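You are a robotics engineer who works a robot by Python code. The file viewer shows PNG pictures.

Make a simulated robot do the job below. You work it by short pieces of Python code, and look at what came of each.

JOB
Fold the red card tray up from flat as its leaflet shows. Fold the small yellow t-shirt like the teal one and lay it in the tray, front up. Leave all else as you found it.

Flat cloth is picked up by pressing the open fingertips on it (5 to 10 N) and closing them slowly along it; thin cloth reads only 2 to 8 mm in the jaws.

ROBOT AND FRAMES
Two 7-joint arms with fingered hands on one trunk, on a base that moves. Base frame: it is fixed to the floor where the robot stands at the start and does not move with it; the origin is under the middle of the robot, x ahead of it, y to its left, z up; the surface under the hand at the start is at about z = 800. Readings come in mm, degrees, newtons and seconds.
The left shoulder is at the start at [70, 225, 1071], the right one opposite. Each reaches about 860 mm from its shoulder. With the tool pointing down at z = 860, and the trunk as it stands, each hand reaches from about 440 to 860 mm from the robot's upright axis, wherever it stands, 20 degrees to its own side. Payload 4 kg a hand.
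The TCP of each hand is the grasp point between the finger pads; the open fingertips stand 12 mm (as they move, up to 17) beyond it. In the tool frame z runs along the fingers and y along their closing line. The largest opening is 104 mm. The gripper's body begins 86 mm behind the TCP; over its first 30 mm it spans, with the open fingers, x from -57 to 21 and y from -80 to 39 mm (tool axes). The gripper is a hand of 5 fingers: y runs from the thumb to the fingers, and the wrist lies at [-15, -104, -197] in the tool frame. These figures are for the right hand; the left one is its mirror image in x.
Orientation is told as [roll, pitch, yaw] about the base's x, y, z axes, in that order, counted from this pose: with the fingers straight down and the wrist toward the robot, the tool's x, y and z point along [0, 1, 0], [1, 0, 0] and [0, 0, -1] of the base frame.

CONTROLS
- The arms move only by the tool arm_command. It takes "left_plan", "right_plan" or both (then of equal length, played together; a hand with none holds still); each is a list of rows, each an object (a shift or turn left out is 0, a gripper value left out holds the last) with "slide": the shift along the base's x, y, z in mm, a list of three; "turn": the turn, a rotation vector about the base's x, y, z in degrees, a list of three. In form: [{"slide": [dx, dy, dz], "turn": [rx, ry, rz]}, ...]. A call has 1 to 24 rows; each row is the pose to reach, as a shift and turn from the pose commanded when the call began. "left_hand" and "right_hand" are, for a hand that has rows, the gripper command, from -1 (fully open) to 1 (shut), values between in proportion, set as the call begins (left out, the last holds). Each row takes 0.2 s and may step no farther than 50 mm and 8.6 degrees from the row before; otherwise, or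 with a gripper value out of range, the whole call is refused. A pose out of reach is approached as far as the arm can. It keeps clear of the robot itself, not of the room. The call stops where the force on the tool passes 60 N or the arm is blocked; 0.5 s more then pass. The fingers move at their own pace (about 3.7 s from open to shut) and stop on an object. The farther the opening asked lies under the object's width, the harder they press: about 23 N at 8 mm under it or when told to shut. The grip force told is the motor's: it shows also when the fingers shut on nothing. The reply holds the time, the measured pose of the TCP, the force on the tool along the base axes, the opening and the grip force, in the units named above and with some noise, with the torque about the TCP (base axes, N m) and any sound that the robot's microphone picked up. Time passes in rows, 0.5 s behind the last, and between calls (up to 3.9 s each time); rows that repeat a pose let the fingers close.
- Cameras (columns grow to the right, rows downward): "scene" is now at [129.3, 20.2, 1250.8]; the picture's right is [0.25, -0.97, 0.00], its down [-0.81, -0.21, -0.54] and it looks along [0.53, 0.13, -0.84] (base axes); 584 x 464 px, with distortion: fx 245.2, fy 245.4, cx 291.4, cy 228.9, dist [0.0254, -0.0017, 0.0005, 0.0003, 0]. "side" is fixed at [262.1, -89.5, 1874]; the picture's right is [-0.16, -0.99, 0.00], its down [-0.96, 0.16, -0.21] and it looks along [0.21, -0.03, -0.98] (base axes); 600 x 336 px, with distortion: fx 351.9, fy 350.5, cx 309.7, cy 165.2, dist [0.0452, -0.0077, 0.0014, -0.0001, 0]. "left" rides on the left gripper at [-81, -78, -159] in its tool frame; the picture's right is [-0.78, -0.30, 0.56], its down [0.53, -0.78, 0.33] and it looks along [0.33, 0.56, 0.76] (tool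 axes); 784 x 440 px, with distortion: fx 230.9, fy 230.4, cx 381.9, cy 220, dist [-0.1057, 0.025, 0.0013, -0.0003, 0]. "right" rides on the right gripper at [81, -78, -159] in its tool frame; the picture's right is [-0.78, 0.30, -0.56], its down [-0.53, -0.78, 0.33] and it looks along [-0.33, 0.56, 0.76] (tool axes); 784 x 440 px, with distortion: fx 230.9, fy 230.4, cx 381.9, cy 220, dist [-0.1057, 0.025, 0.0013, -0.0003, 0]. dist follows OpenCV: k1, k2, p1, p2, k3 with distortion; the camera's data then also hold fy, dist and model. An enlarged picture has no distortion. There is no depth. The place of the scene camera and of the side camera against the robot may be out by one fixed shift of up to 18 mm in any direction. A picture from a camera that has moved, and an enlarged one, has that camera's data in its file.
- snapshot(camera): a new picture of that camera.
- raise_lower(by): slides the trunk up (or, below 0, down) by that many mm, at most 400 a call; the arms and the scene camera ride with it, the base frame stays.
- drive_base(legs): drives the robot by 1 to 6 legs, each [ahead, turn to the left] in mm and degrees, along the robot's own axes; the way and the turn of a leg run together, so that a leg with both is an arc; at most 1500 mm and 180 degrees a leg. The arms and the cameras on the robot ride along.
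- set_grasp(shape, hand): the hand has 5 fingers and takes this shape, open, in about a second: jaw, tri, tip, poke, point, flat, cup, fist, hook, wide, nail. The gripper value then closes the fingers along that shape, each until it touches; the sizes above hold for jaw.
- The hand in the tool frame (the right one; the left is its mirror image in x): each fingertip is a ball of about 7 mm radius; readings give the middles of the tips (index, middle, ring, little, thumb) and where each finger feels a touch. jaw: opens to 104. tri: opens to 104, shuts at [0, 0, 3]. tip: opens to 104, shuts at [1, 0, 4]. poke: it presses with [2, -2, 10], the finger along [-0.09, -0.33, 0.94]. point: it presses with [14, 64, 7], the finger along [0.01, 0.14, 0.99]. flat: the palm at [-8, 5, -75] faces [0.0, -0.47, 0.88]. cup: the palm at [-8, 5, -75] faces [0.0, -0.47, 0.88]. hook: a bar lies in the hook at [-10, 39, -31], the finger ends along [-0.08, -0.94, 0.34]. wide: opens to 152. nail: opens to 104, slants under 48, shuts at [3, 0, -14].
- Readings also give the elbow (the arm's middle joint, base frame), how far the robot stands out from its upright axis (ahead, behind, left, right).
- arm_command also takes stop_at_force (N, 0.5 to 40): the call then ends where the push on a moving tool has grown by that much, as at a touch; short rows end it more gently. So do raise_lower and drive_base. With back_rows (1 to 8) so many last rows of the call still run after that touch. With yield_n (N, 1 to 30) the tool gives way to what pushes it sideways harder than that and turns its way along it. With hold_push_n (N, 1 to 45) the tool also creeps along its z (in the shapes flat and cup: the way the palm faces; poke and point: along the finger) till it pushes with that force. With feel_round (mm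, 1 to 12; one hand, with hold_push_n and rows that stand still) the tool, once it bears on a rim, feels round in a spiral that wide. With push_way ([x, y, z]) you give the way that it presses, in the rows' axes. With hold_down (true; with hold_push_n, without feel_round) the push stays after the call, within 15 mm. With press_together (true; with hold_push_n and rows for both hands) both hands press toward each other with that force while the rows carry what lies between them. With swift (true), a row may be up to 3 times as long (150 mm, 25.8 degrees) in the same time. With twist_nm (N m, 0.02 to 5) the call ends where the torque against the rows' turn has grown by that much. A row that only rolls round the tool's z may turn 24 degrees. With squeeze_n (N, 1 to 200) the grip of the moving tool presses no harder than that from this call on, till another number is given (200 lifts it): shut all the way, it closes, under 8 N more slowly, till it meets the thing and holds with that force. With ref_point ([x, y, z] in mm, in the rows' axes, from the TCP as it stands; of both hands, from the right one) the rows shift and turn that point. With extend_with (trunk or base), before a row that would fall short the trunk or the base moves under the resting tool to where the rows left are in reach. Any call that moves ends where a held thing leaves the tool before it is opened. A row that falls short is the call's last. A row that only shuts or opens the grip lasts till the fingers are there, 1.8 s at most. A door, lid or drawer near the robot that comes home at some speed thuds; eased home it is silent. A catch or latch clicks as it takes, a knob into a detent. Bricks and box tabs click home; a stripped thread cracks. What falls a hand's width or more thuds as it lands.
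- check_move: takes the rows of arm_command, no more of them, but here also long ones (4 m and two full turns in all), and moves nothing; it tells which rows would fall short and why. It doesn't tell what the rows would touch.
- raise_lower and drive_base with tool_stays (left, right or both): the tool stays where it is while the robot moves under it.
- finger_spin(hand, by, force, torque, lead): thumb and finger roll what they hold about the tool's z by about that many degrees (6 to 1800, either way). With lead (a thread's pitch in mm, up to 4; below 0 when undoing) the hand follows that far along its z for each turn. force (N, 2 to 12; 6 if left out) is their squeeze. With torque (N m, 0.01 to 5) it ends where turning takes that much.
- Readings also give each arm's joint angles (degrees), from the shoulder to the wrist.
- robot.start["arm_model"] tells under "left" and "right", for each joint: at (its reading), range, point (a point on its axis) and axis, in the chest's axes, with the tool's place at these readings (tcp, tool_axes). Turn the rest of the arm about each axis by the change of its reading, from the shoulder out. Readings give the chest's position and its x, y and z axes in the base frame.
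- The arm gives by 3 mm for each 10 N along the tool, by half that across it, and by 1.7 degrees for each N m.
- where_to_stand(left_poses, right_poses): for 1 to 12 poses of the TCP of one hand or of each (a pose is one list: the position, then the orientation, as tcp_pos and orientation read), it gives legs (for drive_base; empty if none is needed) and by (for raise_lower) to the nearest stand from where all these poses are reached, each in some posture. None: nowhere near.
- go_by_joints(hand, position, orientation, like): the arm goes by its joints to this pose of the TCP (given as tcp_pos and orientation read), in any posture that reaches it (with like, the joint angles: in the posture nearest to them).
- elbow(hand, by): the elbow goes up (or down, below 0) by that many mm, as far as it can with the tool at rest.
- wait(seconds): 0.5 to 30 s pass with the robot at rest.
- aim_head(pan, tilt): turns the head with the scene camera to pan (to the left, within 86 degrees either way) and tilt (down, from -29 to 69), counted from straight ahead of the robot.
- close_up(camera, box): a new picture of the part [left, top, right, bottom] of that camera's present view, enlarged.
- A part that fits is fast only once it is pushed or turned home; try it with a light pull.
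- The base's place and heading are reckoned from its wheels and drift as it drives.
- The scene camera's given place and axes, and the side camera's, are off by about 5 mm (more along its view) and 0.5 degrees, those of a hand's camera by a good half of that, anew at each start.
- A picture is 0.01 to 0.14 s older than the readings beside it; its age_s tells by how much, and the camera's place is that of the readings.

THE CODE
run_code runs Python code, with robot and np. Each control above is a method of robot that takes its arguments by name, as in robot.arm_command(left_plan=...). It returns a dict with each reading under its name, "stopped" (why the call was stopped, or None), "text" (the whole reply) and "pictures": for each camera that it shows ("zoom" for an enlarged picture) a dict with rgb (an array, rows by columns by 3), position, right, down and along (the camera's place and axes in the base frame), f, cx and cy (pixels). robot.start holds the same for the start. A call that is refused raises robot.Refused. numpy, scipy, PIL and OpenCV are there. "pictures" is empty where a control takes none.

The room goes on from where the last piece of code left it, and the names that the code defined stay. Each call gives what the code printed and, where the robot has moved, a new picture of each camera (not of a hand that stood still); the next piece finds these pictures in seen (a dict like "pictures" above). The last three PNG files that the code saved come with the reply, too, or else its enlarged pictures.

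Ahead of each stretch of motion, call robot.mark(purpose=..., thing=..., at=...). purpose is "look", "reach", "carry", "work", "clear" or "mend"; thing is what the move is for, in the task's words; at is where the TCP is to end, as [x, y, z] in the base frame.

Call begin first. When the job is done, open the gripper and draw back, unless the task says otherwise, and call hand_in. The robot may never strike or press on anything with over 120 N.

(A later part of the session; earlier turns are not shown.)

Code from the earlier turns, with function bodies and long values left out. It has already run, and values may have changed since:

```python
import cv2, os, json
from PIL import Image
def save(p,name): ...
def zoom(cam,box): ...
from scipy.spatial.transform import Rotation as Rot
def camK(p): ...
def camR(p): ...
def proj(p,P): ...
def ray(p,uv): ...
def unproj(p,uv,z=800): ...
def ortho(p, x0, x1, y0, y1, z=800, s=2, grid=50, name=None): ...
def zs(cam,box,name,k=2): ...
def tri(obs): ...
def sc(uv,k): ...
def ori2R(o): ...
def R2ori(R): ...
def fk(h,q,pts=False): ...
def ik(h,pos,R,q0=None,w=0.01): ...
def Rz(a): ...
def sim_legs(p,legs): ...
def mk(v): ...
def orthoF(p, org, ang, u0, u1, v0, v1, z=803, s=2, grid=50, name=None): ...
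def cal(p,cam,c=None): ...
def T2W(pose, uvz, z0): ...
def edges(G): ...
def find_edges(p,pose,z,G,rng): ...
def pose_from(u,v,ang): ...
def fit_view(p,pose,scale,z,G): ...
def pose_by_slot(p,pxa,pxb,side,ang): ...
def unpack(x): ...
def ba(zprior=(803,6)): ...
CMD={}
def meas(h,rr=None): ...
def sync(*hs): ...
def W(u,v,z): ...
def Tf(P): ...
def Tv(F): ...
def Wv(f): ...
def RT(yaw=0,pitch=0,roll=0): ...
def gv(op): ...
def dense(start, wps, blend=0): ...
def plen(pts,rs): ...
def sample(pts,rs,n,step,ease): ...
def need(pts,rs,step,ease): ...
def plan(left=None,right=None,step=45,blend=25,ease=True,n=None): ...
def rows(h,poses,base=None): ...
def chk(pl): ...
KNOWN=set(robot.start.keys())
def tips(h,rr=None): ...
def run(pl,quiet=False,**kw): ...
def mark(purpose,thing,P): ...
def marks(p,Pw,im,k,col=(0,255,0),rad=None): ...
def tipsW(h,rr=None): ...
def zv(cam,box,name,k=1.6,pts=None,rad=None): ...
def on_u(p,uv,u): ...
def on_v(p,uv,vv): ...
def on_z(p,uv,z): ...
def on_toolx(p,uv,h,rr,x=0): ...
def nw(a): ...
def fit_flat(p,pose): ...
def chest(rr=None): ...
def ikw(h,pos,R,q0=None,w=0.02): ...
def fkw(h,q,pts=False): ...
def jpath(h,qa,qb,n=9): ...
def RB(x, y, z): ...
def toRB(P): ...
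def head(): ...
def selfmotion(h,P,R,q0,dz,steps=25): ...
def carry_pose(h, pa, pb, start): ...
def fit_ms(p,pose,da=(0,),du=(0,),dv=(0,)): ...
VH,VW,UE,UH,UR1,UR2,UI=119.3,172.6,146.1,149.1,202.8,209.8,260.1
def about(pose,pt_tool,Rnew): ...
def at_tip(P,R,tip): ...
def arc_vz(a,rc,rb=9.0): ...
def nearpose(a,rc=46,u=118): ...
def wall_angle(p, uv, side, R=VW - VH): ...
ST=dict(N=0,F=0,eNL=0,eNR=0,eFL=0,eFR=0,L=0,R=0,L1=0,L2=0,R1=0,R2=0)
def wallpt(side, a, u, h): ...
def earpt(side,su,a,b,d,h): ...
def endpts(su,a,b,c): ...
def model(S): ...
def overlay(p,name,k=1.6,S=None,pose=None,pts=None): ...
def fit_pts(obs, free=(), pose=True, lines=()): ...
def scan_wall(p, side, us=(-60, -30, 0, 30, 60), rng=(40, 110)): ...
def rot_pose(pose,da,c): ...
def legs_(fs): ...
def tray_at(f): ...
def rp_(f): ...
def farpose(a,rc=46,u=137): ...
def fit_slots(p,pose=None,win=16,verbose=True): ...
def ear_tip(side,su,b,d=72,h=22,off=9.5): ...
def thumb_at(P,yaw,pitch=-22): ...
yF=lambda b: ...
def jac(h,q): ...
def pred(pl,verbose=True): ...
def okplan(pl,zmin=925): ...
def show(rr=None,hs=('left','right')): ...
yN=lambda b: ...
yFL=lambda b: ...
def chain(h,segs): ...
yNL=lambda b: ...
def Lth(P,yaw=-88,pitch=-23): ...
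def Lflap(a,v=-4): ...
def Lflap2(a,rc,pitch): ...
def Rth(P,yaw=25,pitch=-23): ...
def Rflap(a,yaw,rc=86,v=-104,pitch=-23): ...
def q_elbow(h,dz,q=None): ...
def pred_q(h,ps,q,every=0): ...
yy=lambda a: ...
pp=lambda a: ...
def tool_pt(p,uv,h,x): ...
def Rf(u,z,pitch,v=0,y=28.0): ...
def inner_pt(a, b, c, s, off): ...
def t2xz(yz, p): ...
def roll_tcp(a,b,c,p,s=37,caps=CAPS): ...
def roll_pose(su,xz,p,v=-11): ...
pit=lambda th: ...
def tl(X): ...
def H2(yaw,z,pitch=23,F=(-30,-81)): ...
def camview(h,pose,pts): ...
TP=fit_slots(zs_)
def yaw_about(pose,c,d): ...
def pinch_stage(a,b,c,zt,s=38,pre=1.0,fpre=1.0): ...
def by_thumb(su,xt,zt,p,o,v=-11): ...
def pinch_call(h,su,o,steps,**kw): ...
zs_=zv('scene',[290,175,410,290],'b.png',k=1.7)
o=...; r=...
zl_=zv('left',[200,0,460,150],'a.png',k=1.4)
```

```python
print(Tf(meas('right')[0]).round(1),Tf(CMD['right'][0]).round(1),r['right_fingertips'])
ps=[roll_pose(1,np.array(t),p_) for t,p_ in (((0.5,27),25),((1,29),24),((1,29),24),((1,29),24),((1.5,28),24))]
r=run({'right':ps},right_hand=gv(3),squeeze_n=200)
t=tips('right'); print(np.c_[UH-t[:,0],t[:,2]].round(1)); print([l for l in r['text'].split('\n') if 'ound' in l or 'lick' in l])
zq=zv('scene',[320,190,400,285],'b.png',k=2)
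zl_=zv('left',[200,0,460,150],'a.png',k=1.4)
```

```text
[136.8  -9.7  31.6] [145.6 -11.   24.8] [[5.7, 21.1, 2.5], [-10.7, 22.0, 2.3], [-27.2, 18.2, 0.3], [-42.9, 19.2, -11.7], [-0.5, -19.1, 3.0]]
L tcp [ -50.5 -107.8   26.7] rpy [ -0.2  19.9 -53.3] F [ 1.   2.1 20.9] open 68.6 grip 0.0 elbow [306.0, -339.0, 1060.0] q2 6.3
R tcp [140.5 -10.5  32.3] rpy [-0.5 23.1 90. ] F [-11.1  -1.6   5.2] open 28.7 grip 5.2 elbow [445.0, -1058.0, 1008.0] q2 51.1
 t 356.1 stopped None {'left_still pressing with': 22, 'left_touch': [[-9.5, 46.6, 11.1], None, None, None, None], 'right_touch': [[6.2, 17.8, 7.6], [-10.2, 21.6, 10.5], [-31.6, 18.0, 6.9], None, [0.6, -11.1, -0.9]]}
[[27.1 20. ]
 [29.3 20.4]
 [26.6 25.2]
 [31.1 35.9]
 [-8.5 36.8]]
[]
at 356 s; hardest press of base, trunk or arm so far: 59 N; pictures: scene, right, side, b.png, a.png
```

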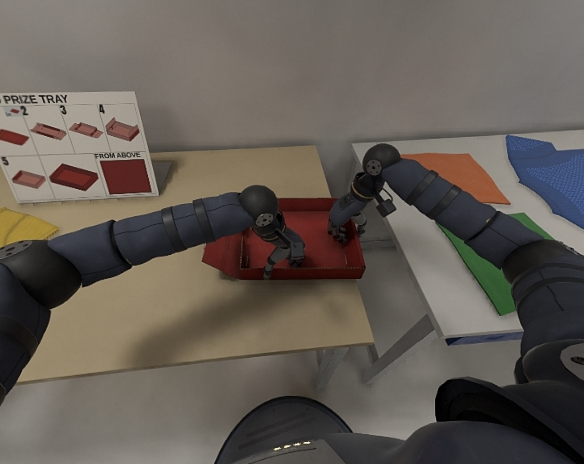

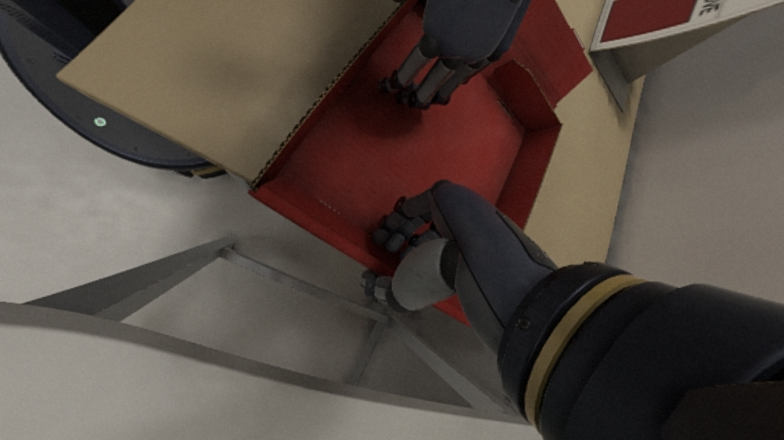

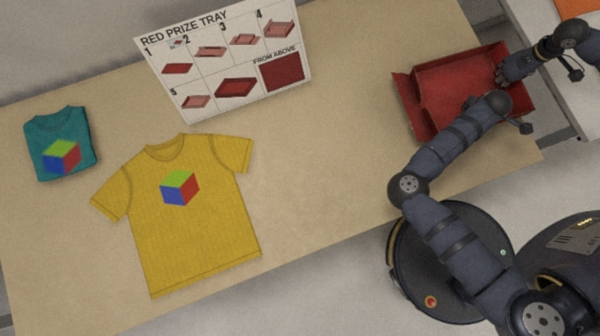

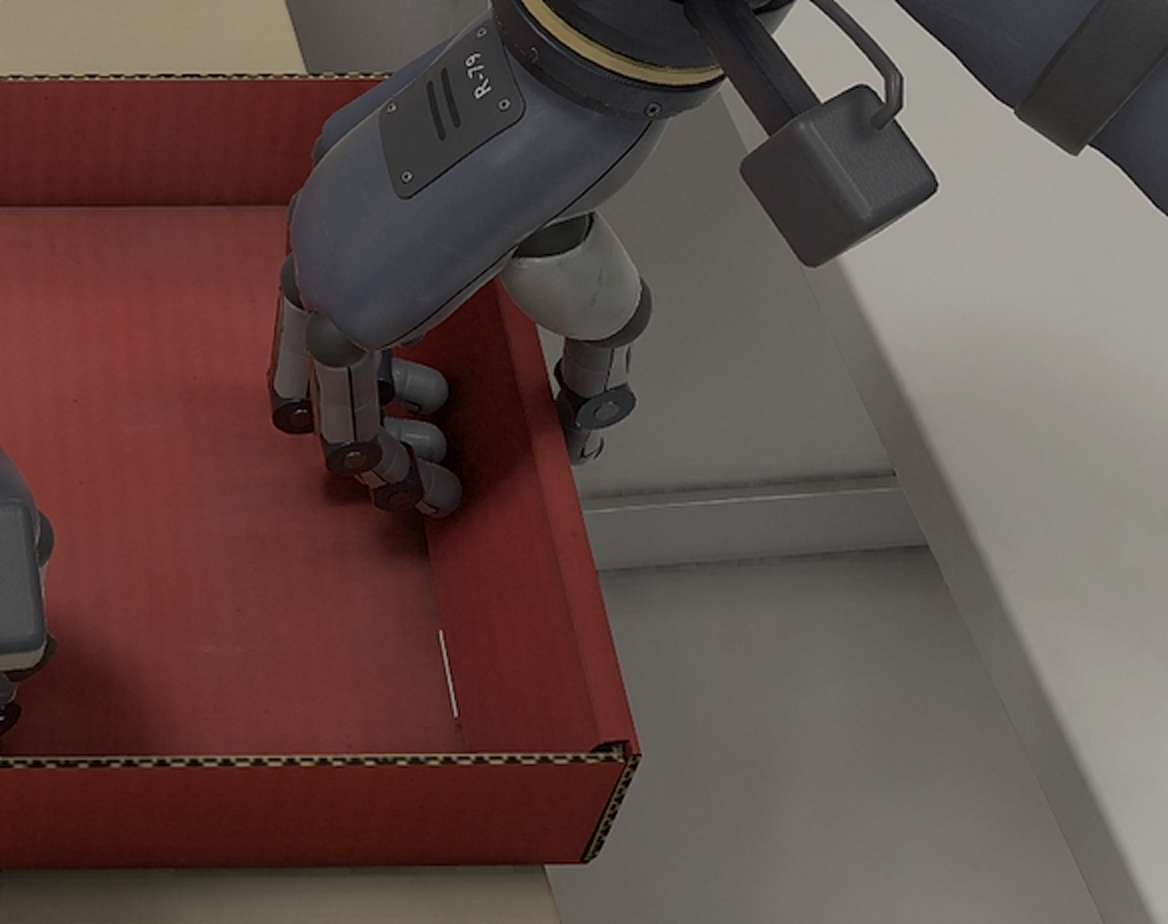

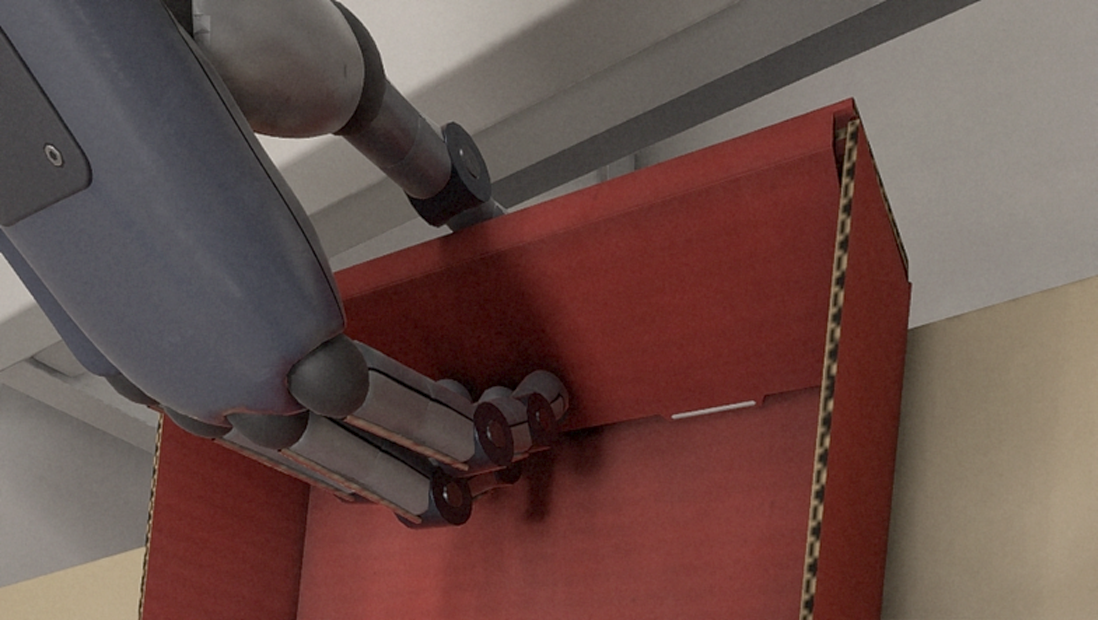

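```python
print(r['text'])
zs_=cal(zoom('scene',[200,160,420,320]),'scene'); TP2=fit_slots(zs_)
```

```text
time_s: 356.1
left_tcp_pos: [492.9, -625.3, 829.0]
left_orientation: [-0.2, 19.9, -44.8]
left_force: [2.2, -0.7, 20.9]
left_still pressing with: 22
left_wrist_torque: [-0.92, -0.73, 0.05]
left_opening: 68.6
left_gripper_force: 0.0
left_shape: jaw
left_fingertips: [[-6.6, 41.3, 4.1], [10.4, 41.7, 4.7], [27.3, 43.4, 0.7], [43.3, 43.7, -13.4], [-0.2, -44.0, 4.0]]
left_touch: [[-9.5, 46.6, 11.1], -, -, -, -]
left_joint angles: [72.1, 6.3, -88.4, 88.4, 68.3, -72.5, 14.5]
left_elbow: [306.0, -339.0, 1060.0]
right_tcp_pos: [617.2, -799.9, 834.6]
right_orientation: [-0.5, 23.1, 98.5]
right_force: [-3.2, 10.7, 5.2]
right_wrist_torque: [0.15, -0.09, 0.09]
right_opening: 28.7
right_gripper_force: 5.2
right_shape: jaw
right_fingertips: [[5.9, 21.8, 4.0], [-10.7, 23.7, 2.9], [-28.3, 19.3, -0.3], [-42.9, 19.2, -11.7], [0.3, -17.5, 2.6]]
right_touch: [[6.2, 17.8, 7.6], [-10.2, 21.6, 10.5], [-31.6, 18.0, 6.9], -, [0.6, -11.1, -0.9]]
right_joint angles: [41.3, 51.1, -40.7, 97.9, 72.1, -90.1, -43.0]
right_elbow: [445.0, -1058.0, 1008.0]
right joints allow a turn about the tool's z of: [110.0, -150.0]
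trunk travel left (down, up): [-656.0, 284.0]
robot x, y, heading: [50.7, -713.5, 23.4]
stands out: [560.0, 270.0, 310.0, 550.0]
chest position: [47.1, -711.8, 1161.1]
chest axes: [[0.9172, 0.3984, 0.0019], [-0.3984, 0.9172, -0.0019], [-0.0025, 0.001, 1.0]]
head pan, tilt: [-16.0, 50.0]
hardest press of base, trunk or arm so far: 59 N
stops so far: 1
slots 1 shift [ 0.5 -0.2] 0.0 res 0.0
at 356 s; hardest press of base, trunk or arm so far: 59 N; pictures: 370_zoom.png
```

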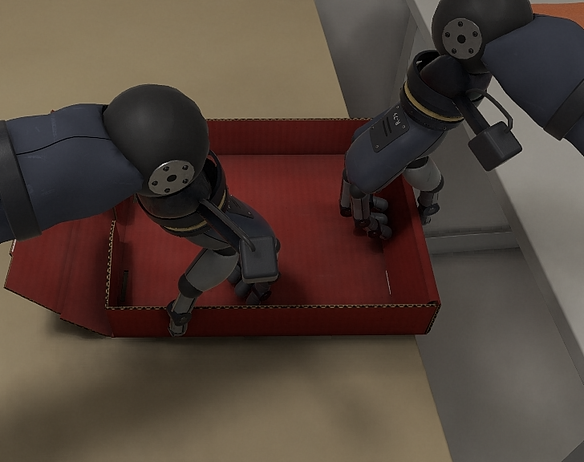

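```python
ps=[roll_pose(1,np.array(t),p_) for t,p_ in (((5,31),23),((6,32),23),((5,32),23),((4,31),23),((3,30),23),((3,30),23))]
r=run({'right':ps},right_hand=1.0,squeeze_n=30)
t=tips('right'); print(np.c_[UH-t[:,0],t[:,2]].round(1)); print([l for l in r['text'].split('\n') if 'ound' in l or 'lick' in l])
zq=zv('scene',[320,190,400,285],'b.png',k=2)
zl_=zv('left',[200,0,460,150],'a.png',k=1.4)
```

```text
L tcp [ -50.  -108.1   26.2] rpy [ -0.3  20.  -53.4] F [ 1.9  1.6 21.5] open 67.3 grip 0.0 elbow [306.0, -339.0, 1060.0] q2 6.2
R tcp [140.4 -10.4  32.5] rpy [-0.3 22.4 90.4] F [-8.1 -0.5  1.2] open 28.1 grip 5.0 elbow [444.0, -1059.0, 1008.0] q2 51.3
 t 357.4 stopped None {'left_still pressing with': 22, 'left_touch': [[-9.4, 45.0, 11.4], None, None, None, None], 'right_touch': [[6.3, 18.4, 7.1], [-9.8, 22.1, 12.4], [-31.7, 16.3, 7.2], None, [0.5, -10.8, -1.6]]}
[[27.3 20.5]
 [28.8 19.8]
 [26.9 25.6]
 [31.3 36.2]
 [-8.5 36.8]]
[]
at 357 s; hardest press of base, trunk or arm so far: 59 N; pictures: scene, side, b.png, a.png
```

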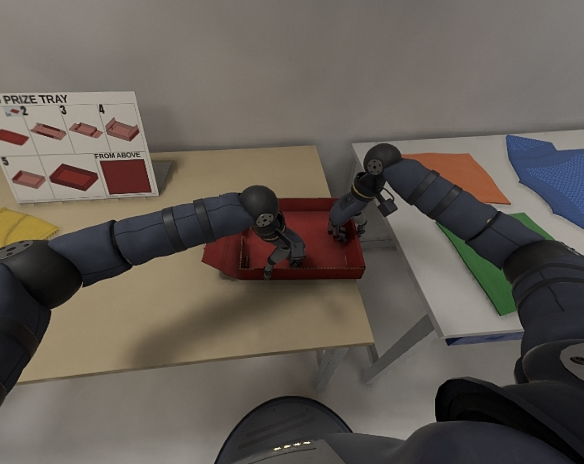

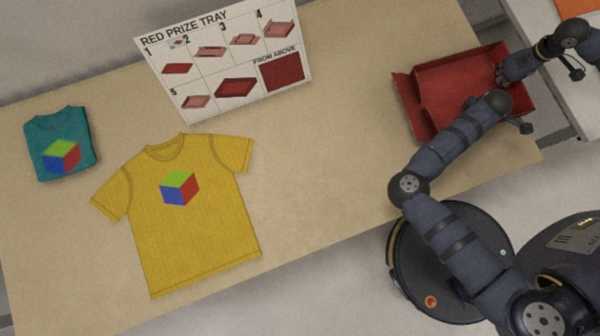

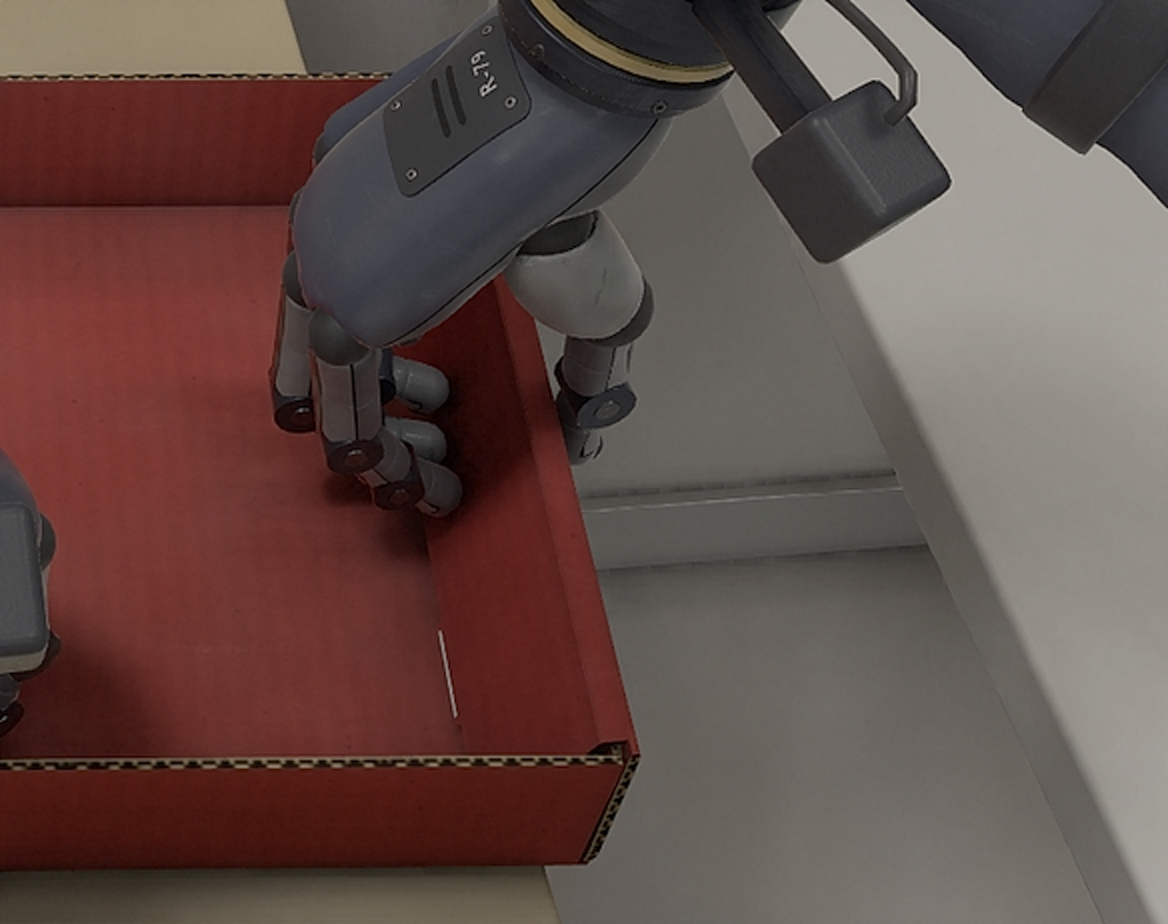

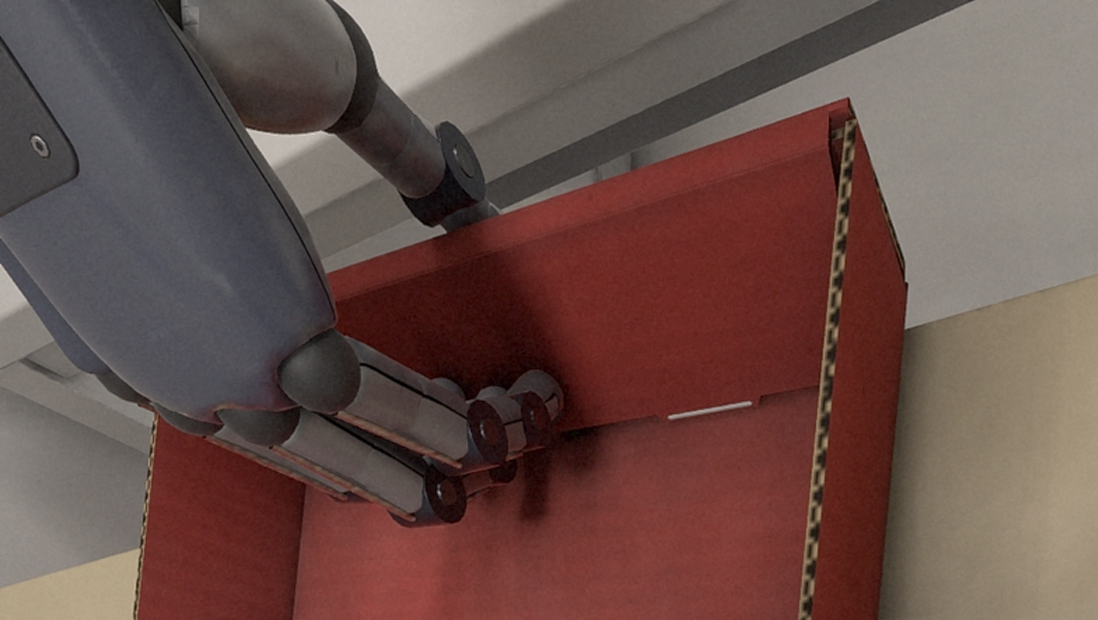

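```python
TP[:2]+=Wv([2.5,0,0])[:2]
mark('mend','right inner wall: grip afresh and pinch it home',roll_pose(1,np.array([4,30]),23)[0])
r=run({'right':[roll_pose(1,np.array(t),23) for t in ((10,32),(12,32.5))]},right_hand=gv(33),squeeze_n=200)
t=tips('right'); print(np.c_[UH-t[:,0],t[:,2]].round(1))
ps=[roll_pose(1,np.array(t),p_) for t,p_ in (((11,32),23),((10,32),23),((8,31.5),23),((6,31),23),((5,30.5),23),((4,30),23))]
r=run({'right':ps},right_hand=1.0)
t=tips('right'); print(np.c_[UH-t[:,0],t[:,2]].round(1)); print([l for l in r['text'].split('\n') if 'ound' in l or 'lick' in l])
zq=zv('scene',[320,190,400,285],'b.png',k=2)
zl_=zv('left',[200,0,460,150],'a.png',k=1.4)
```

```text
L tcp [ -51.9 -107.4   26.4] rpy [ -0.2  20.  -53.3] F [ 0.9  1.8 21.7] open 67.8 grip 0.0 elbow [306.0, -339.0, 1060.0] q2 6.2
R tcp [136.6 -10.1  32.7] rpy [-0.2 22.8 90.2] F [-3.4  0.2  0.9] open 32.3 grip 0.1 elbow [445.0, -1056.0, 1007.0] q2 50.8
 t 358.3 stopped None {'left_still pressing with': 22, 'left_touch': [[-10.0, 44.6, 10.1], None, None, None, None], 'right_touch': [[6.8, 19.6, 8.8], [-11.0, 22.4, 11.5], None, None, None]}
[[ 33.1  19. ]
 [ 33.4  19.4]
 [ 34.9  23.3]
 [ 40.7  34. ]
 [-11.   38.9]]
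L tcp [ -52.5 -107.8   26.8] rpy [ -0.2  19.9 -53.4] F [ 0.7  1.5 22.1] open 69.0 grip 0.1 elbow [306.0, -339.0, 1060.0] q2 6.2
R tcp [140.6 -10.3  31.9] rpy [-0.4 22.4 90.4] F [-7.  -0.9  3.5] open 26.6 grip 5.3 elbow [443.0, -1060.0, 1008.0] q2 51.6
 t 359.9 stopped None {'left_still pressing with': 22, 'left_touch': [[-10.4, 45.1, 12.3], None, None, None, None], 'right_touch': [[5.4, 22.0, 8.4], [-10.9, 25.1, 12.3], [-30.7, 21.1, 7.9], None, [0.4, -7.8, -0.8]]}
[[30.  18.3]
 [32.6 17.5]
 [28.9 23.7]
 [35.1 34.8]
 [-4.3 35.3]]
[]
at 360 s; hardest press of base, trunk or arm so far: 59 N; pictures: scene, side, b.png, a.png
```

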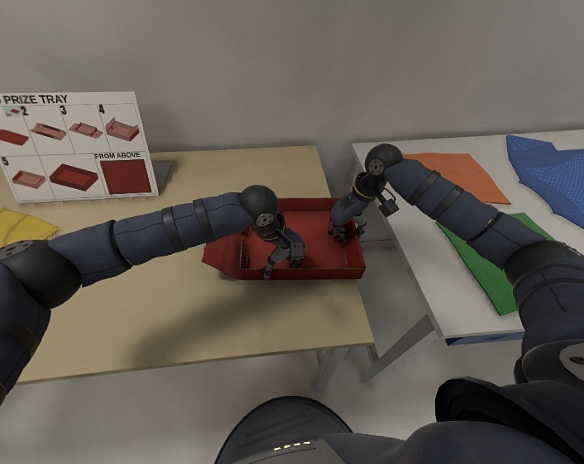

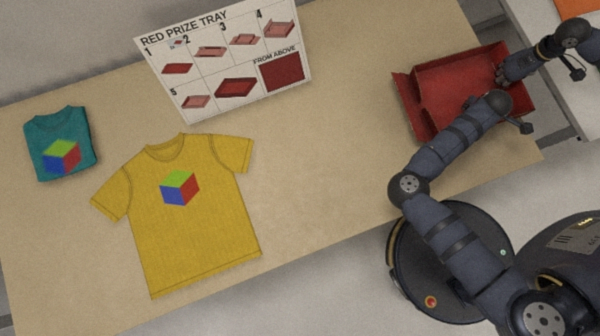

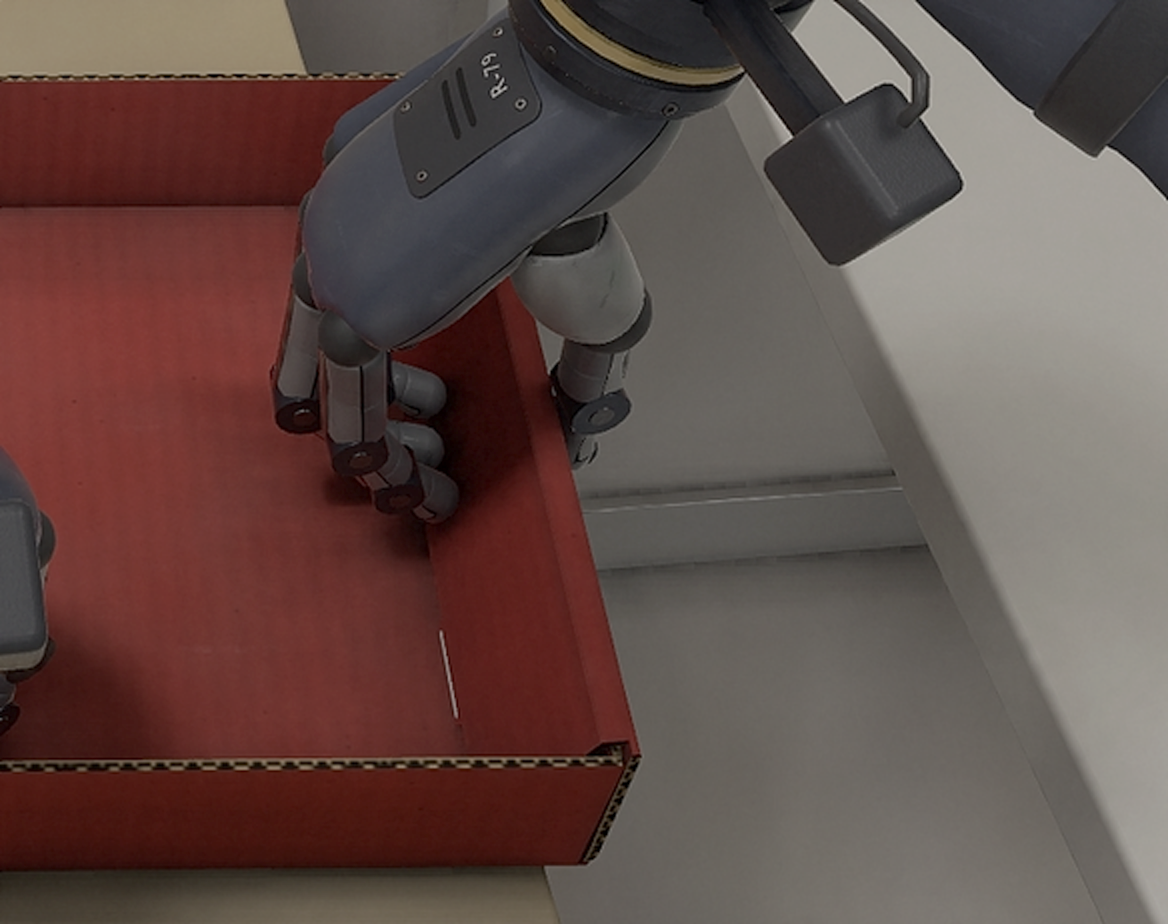

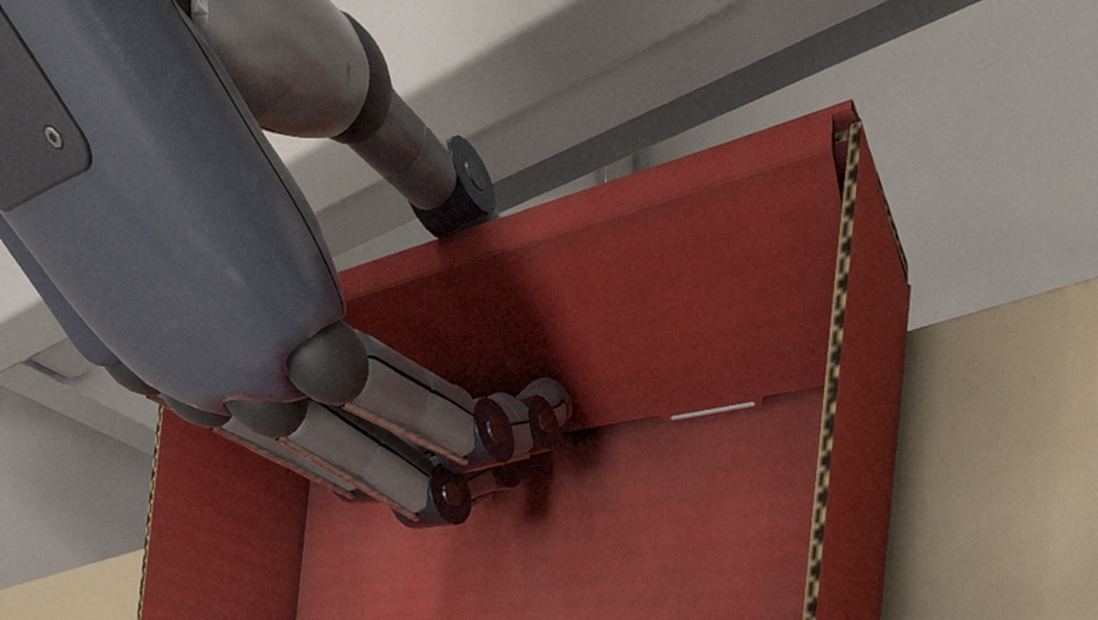

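```python
def by_finger(su,xf,zf,p,o,v=-11):
    T=np.array([xf,zf])-t2xz(np.array([(o+14.5)/2,3.7]),p); return roll_pose(su,T,p,v)
ps=[by_finger(1,x,z,p_,35) for x,z,p_ in ((31,18,22),(33,17,16),(34,16,9),(35,14.5,2),(35.5,13,-4),(35.5,12.5,-7))]
print([Tf(q[0]).round() for q in ps]); okplan({'right':ps},900)
r=run({'right':ps},right_hand=gv(35))
t=tips('right'); print(np.c_[UH-t[:,0],t[:,2]].round(1))
r=run({'right':[by_finger(1,37.5,12.5,-7,35)]*6},right_hand=1.0)
t=tips('right'); print(np.c_[UH-t[:,0],t[:,2]].round(1)); print([l for l in r['text'].split('\n') if 'ound' in l or 'lick' in l])
zq=zv('scene',[320,190,400,285],'b.png',k=2)
zl_=zv('left',[200,0,460,150],'a.png',k=1.4)
```

```text
[array([140., -11.,  31.]), array([139., -11.,  27.]), array([139., -11.,  24.]), array([139., -11.,  19.]), array([139., -11.,  15.]), array([139., -11.,  13.])]
 forecast right elbow z min/max 994.0 1009.0 end [  394. -1100.   994.] q2 max 56.0 q end [ 24.  56. -25.  90.  99. -72. -66.]
L tcp [ -52.2 -107.8   26.4] rpy [ -0.1  20.  -53.3] F [ 0.1  1.2 22. ] open 73.3 grip 0.1 elbow [306.0, -339.0, 1060.0] q2 6.2
R tcp [138.8 -10.   13. ] rpy [-0.3 -6.9 90.2] F [-1.2  0.2  1.5] open 34.4 grip 0.1 elbow [397.0, -1101.0, 995.0] q2 56.3
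 t 361.6 stopped None {'left_still pressing with': 22, 'left_touch': [[-9.8, 44.9, 10.1], [8.4, 42.0, 12.1], None, None, [4.7, -42.2, -12.0]], 'right_touch': [[6.1, 25.3, 7.2], None, [-27.0, 21.1, 0.8], None, None]}
[[40.8 12.4]
 [40.8 13.5]
 [37.5 16.1]
 [35.7 28.4]
 [-6.1  8.1]]
L tcp [ -51.8 -107.8   26.3] rpy [ -0.1  20.1 -53.3] F [-1.3  0.1 22.4] open 67.7 grip 0.0 elbow [306.0, -338.0, 1060.0] q2 6.3
R tcp [140.1 -10.1  11.1] rpy [ 0.1 -6.6 90.1] F [ 5.8  1.5 -0.2] open 26.0 grip 22.8 elbow [398.0, -1100.0, 995.0] q2 56.2
 t 363.3 stopped None {'left_still pressing with': 22, 'left_touch': [[-9.6, 44.0, 11.5], [8.0, 42.5, 12.5], None, None, [5.5, -42.0, -11.9]], 'right_touch': [[5.3, 16.9, 5.0], [-10.9, 18.1, 4.5], [-28.2, 17.4, 1.4], None, [-0.2, -7.0, 2.6]]}
[[32.2 11.3]
 [32.9 10.4]
 [30.8 13. ]
 [31.4 25.6]
 [-3.1  7. ]]
[]
at 363 s; hardest press of base, trunk or arm so far: 59 N; pictures: scene, right, side, b.png, a.png
```

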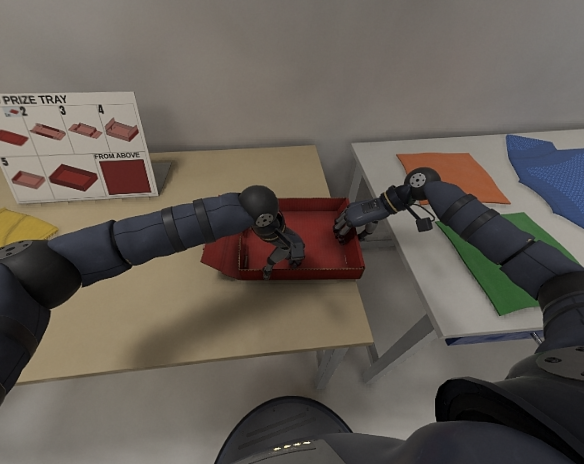

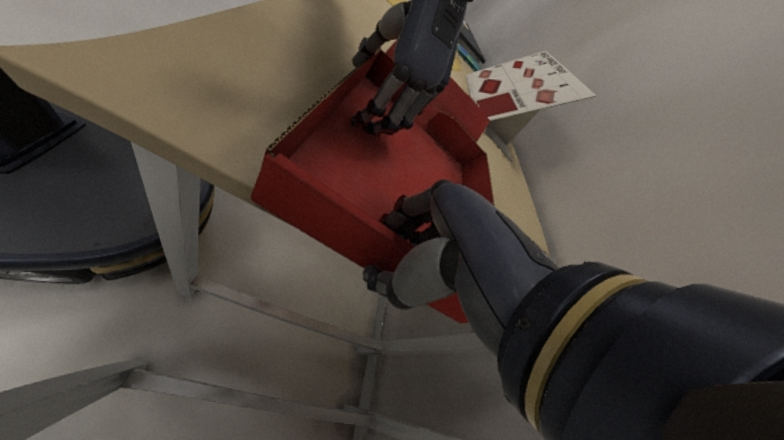

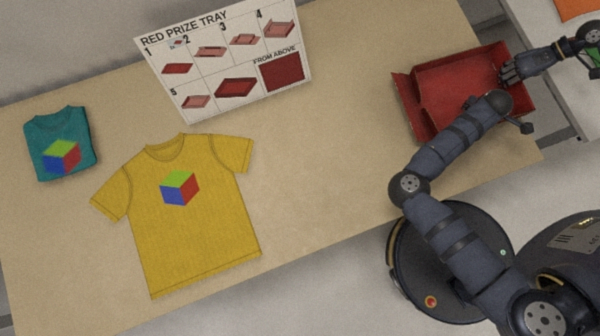

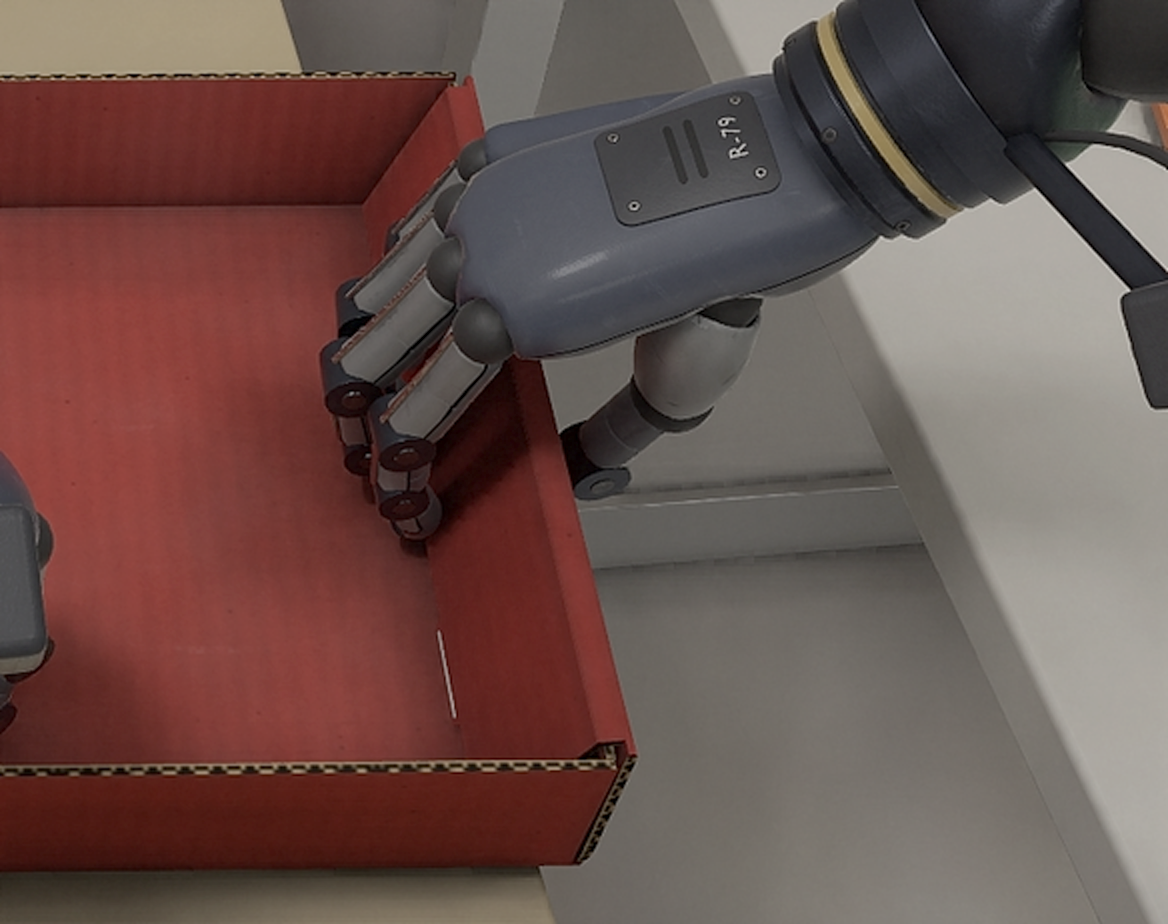

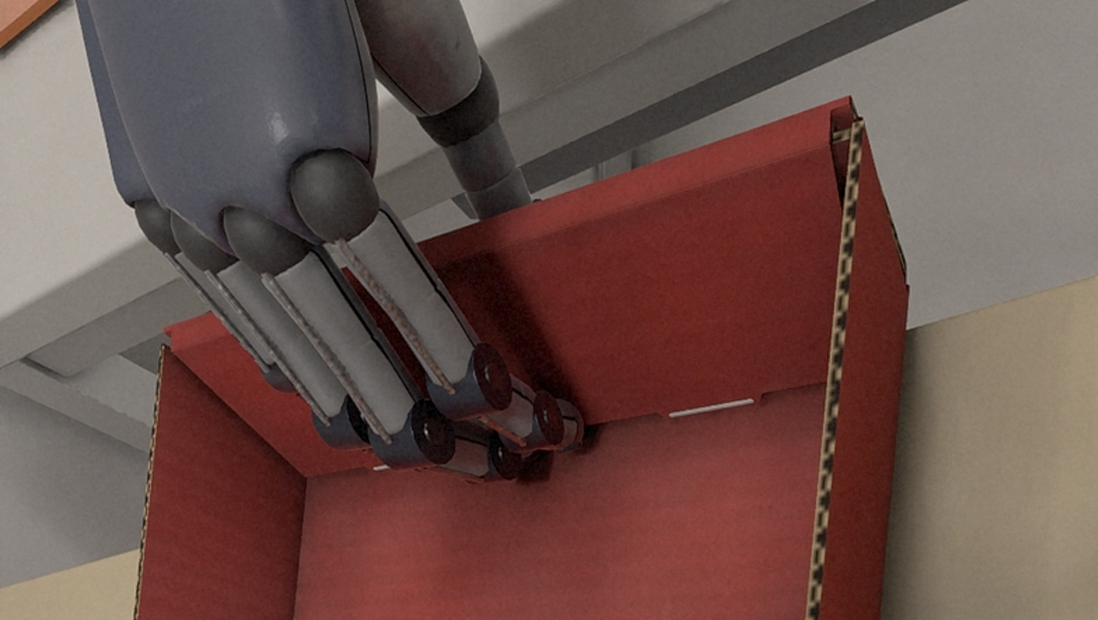

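```python
print(r['right_fingertips'])
cur=CMD['right']; thw=tipsW('right')[4]
def pitch_about(pose,c,d,su=1):
    ax=Wv([0,-su*1.0,0]); Rr=Rot.from_rotvec(np.radians(d)*ax).as_matrix(); return c+Rr@(pose[0]-c),Rr@pose[1]
ps=[]
for d,du in ((-2.5,2),(-5,4),(-7.5,5),(-10,6),(-12,6),(-12,6)):
    q=pitch_about(cur,thw,d); ps.append((q[0]+Wv([du,0,0.5]),q[1]))
print([(Tf(q[0]).round(1),R2ori(Rz(-TP[2])@q[1]).round()) for q in ps][::2])
assert R2ori(Rz(-TP[2])@ps[-1][1])[1]<-15
r=run({'right':ps})
t=tips('right'); print(np.c_[UH-t[:,0],t[:,2]].round(1)); print([l for l in r['text'].split('\n') if 'ound' in l or 'lick' in l])
zq=zv('scene',[320,190,400,285],'b.png',k=2)
zl_=zv('left',[200,0,460,150],'a.png',k=1.4)
```

```text
[[5.7, 23.0, 2.5], [-11.1, 23.6, 3.4], [-27.7, 21.8, 0.6], [-42.0, 23.8, -11.9], [-1.0, -12.5, 2.7]]
[(array([138.9, -11. ,  14.3]), array([ 0., -9., 90.])), (array([142.6, -11. ,  15.6]), array([  0., -15.,  90.])), (array([144.2, -11. ,  16.8]), array([  0., -19.,  90.]))]
L tcp [ -52.9 -108.4   27. ] rpy [ -0.2  20.2 -53.3] F [-1.9 -0.3 21.8] open 68.3 grip 0.1 elbow [306.0, -338.0, 1061.0] q2 6.3
R tcp [143.4 -10.4  13. ] rpy [  0.3 -18.8  90.3] F [-1.6  0.1 -6.8] open 24.4 grip 23.1 elbow [383.0, -1103.0, 981.0] q2 54.8
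 t 365.0 stopped None {'left_still pressing with': 22, 'left_touch': [[-9.9, 45.9, 11.3], None, None, None, [4.5, -40.9, -11.7]], 'right_touch': [[7.3, 19.3, 3.6], [-11.2, 18.8, 3.9], [-26.4, 17.8, 0.3], [-42.6, 18.1, -11.9], [0.6, -5.0, 3.3]]}
[[28.3 17.1]
 [29.5 17. ]
 [29.1 21.1]
 [23.7 31.2]
 [-2.8  8. ]]
[]
at 365 s; hardest press of base, trunk or arm so far: 59 N; pictures: scene, right, side, b.png, a.png
```

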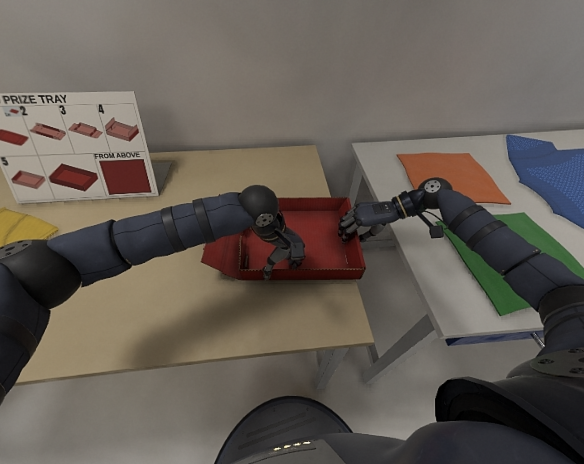

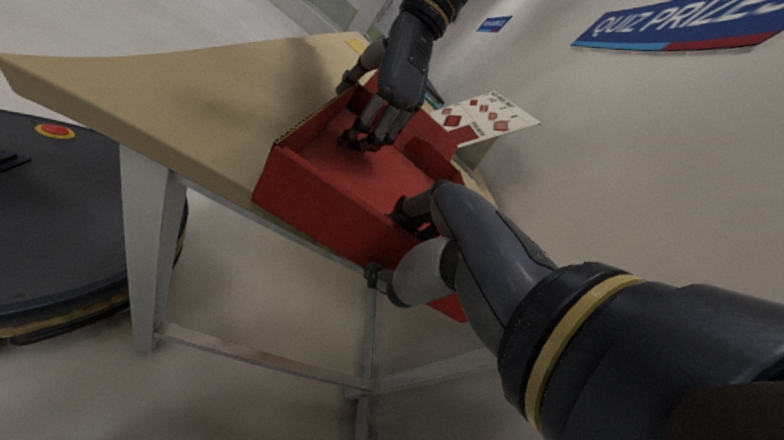

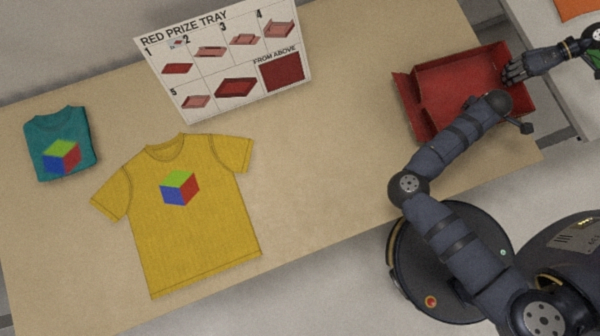

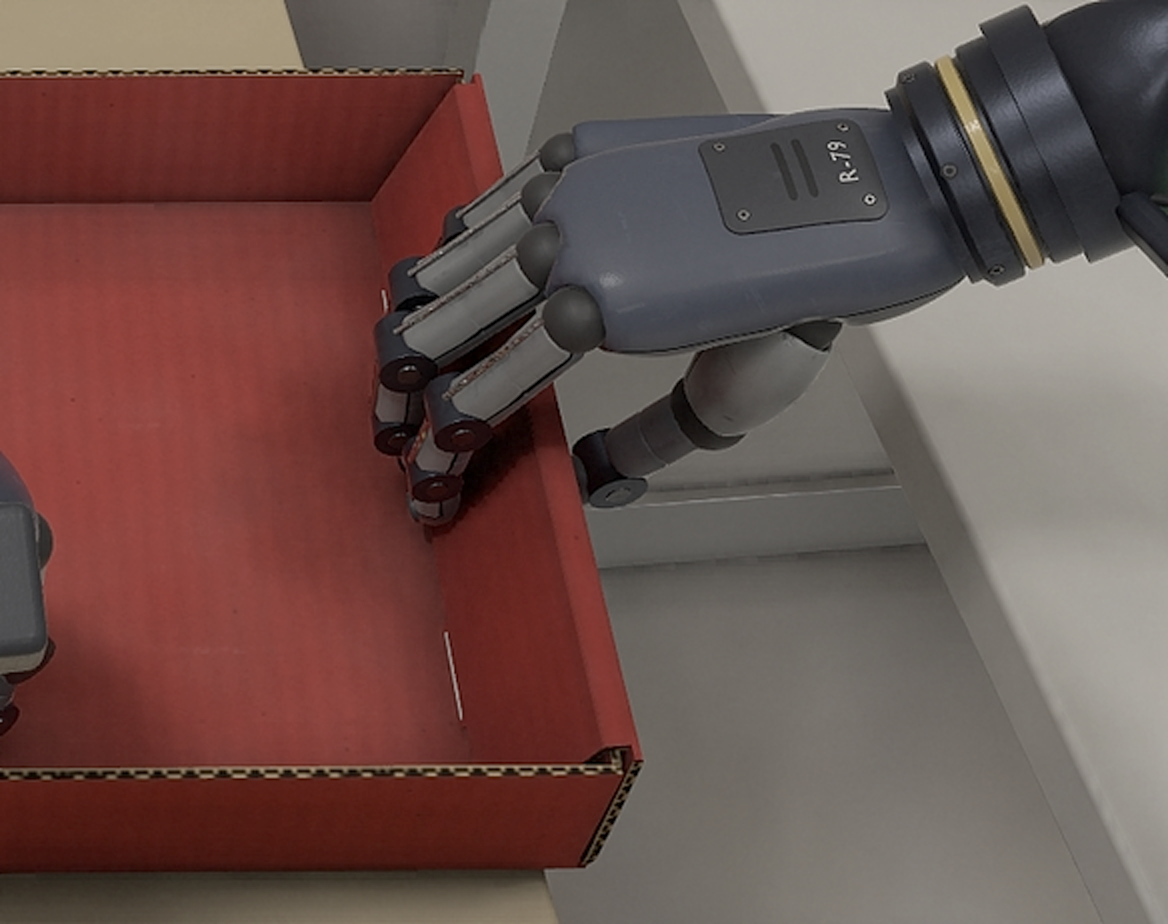

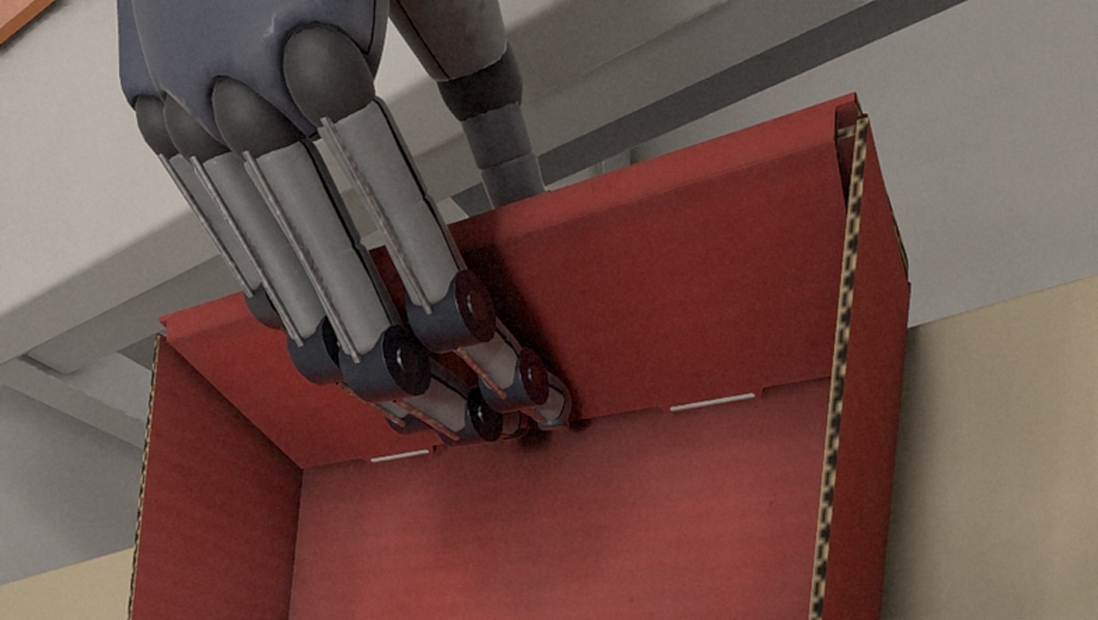

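```python
def zb(cam,box,name,k=2,g=0.55):
    z=cal(zoom(cam,box),cam); im=cv2.resize(z['rgb'],None,fx=k,fy=k,interpolation=cv2.INTER_CUBIC); Image.fromarray((255*(im/255.)**g).astype(np.uint8)).save(name); return z
q1=zb('scene',[338,248,372,282],'a.png')
q2=zb('left',[335,10,420,110],'b.png',k=1.8)
q3=zb('left',[220,70,310,140],'c.png',k=1.8)
```

```text
at 365 s; hardest press of base, trunk or arm so far: 59 N; pictures: a.png, b.png, c.png
```

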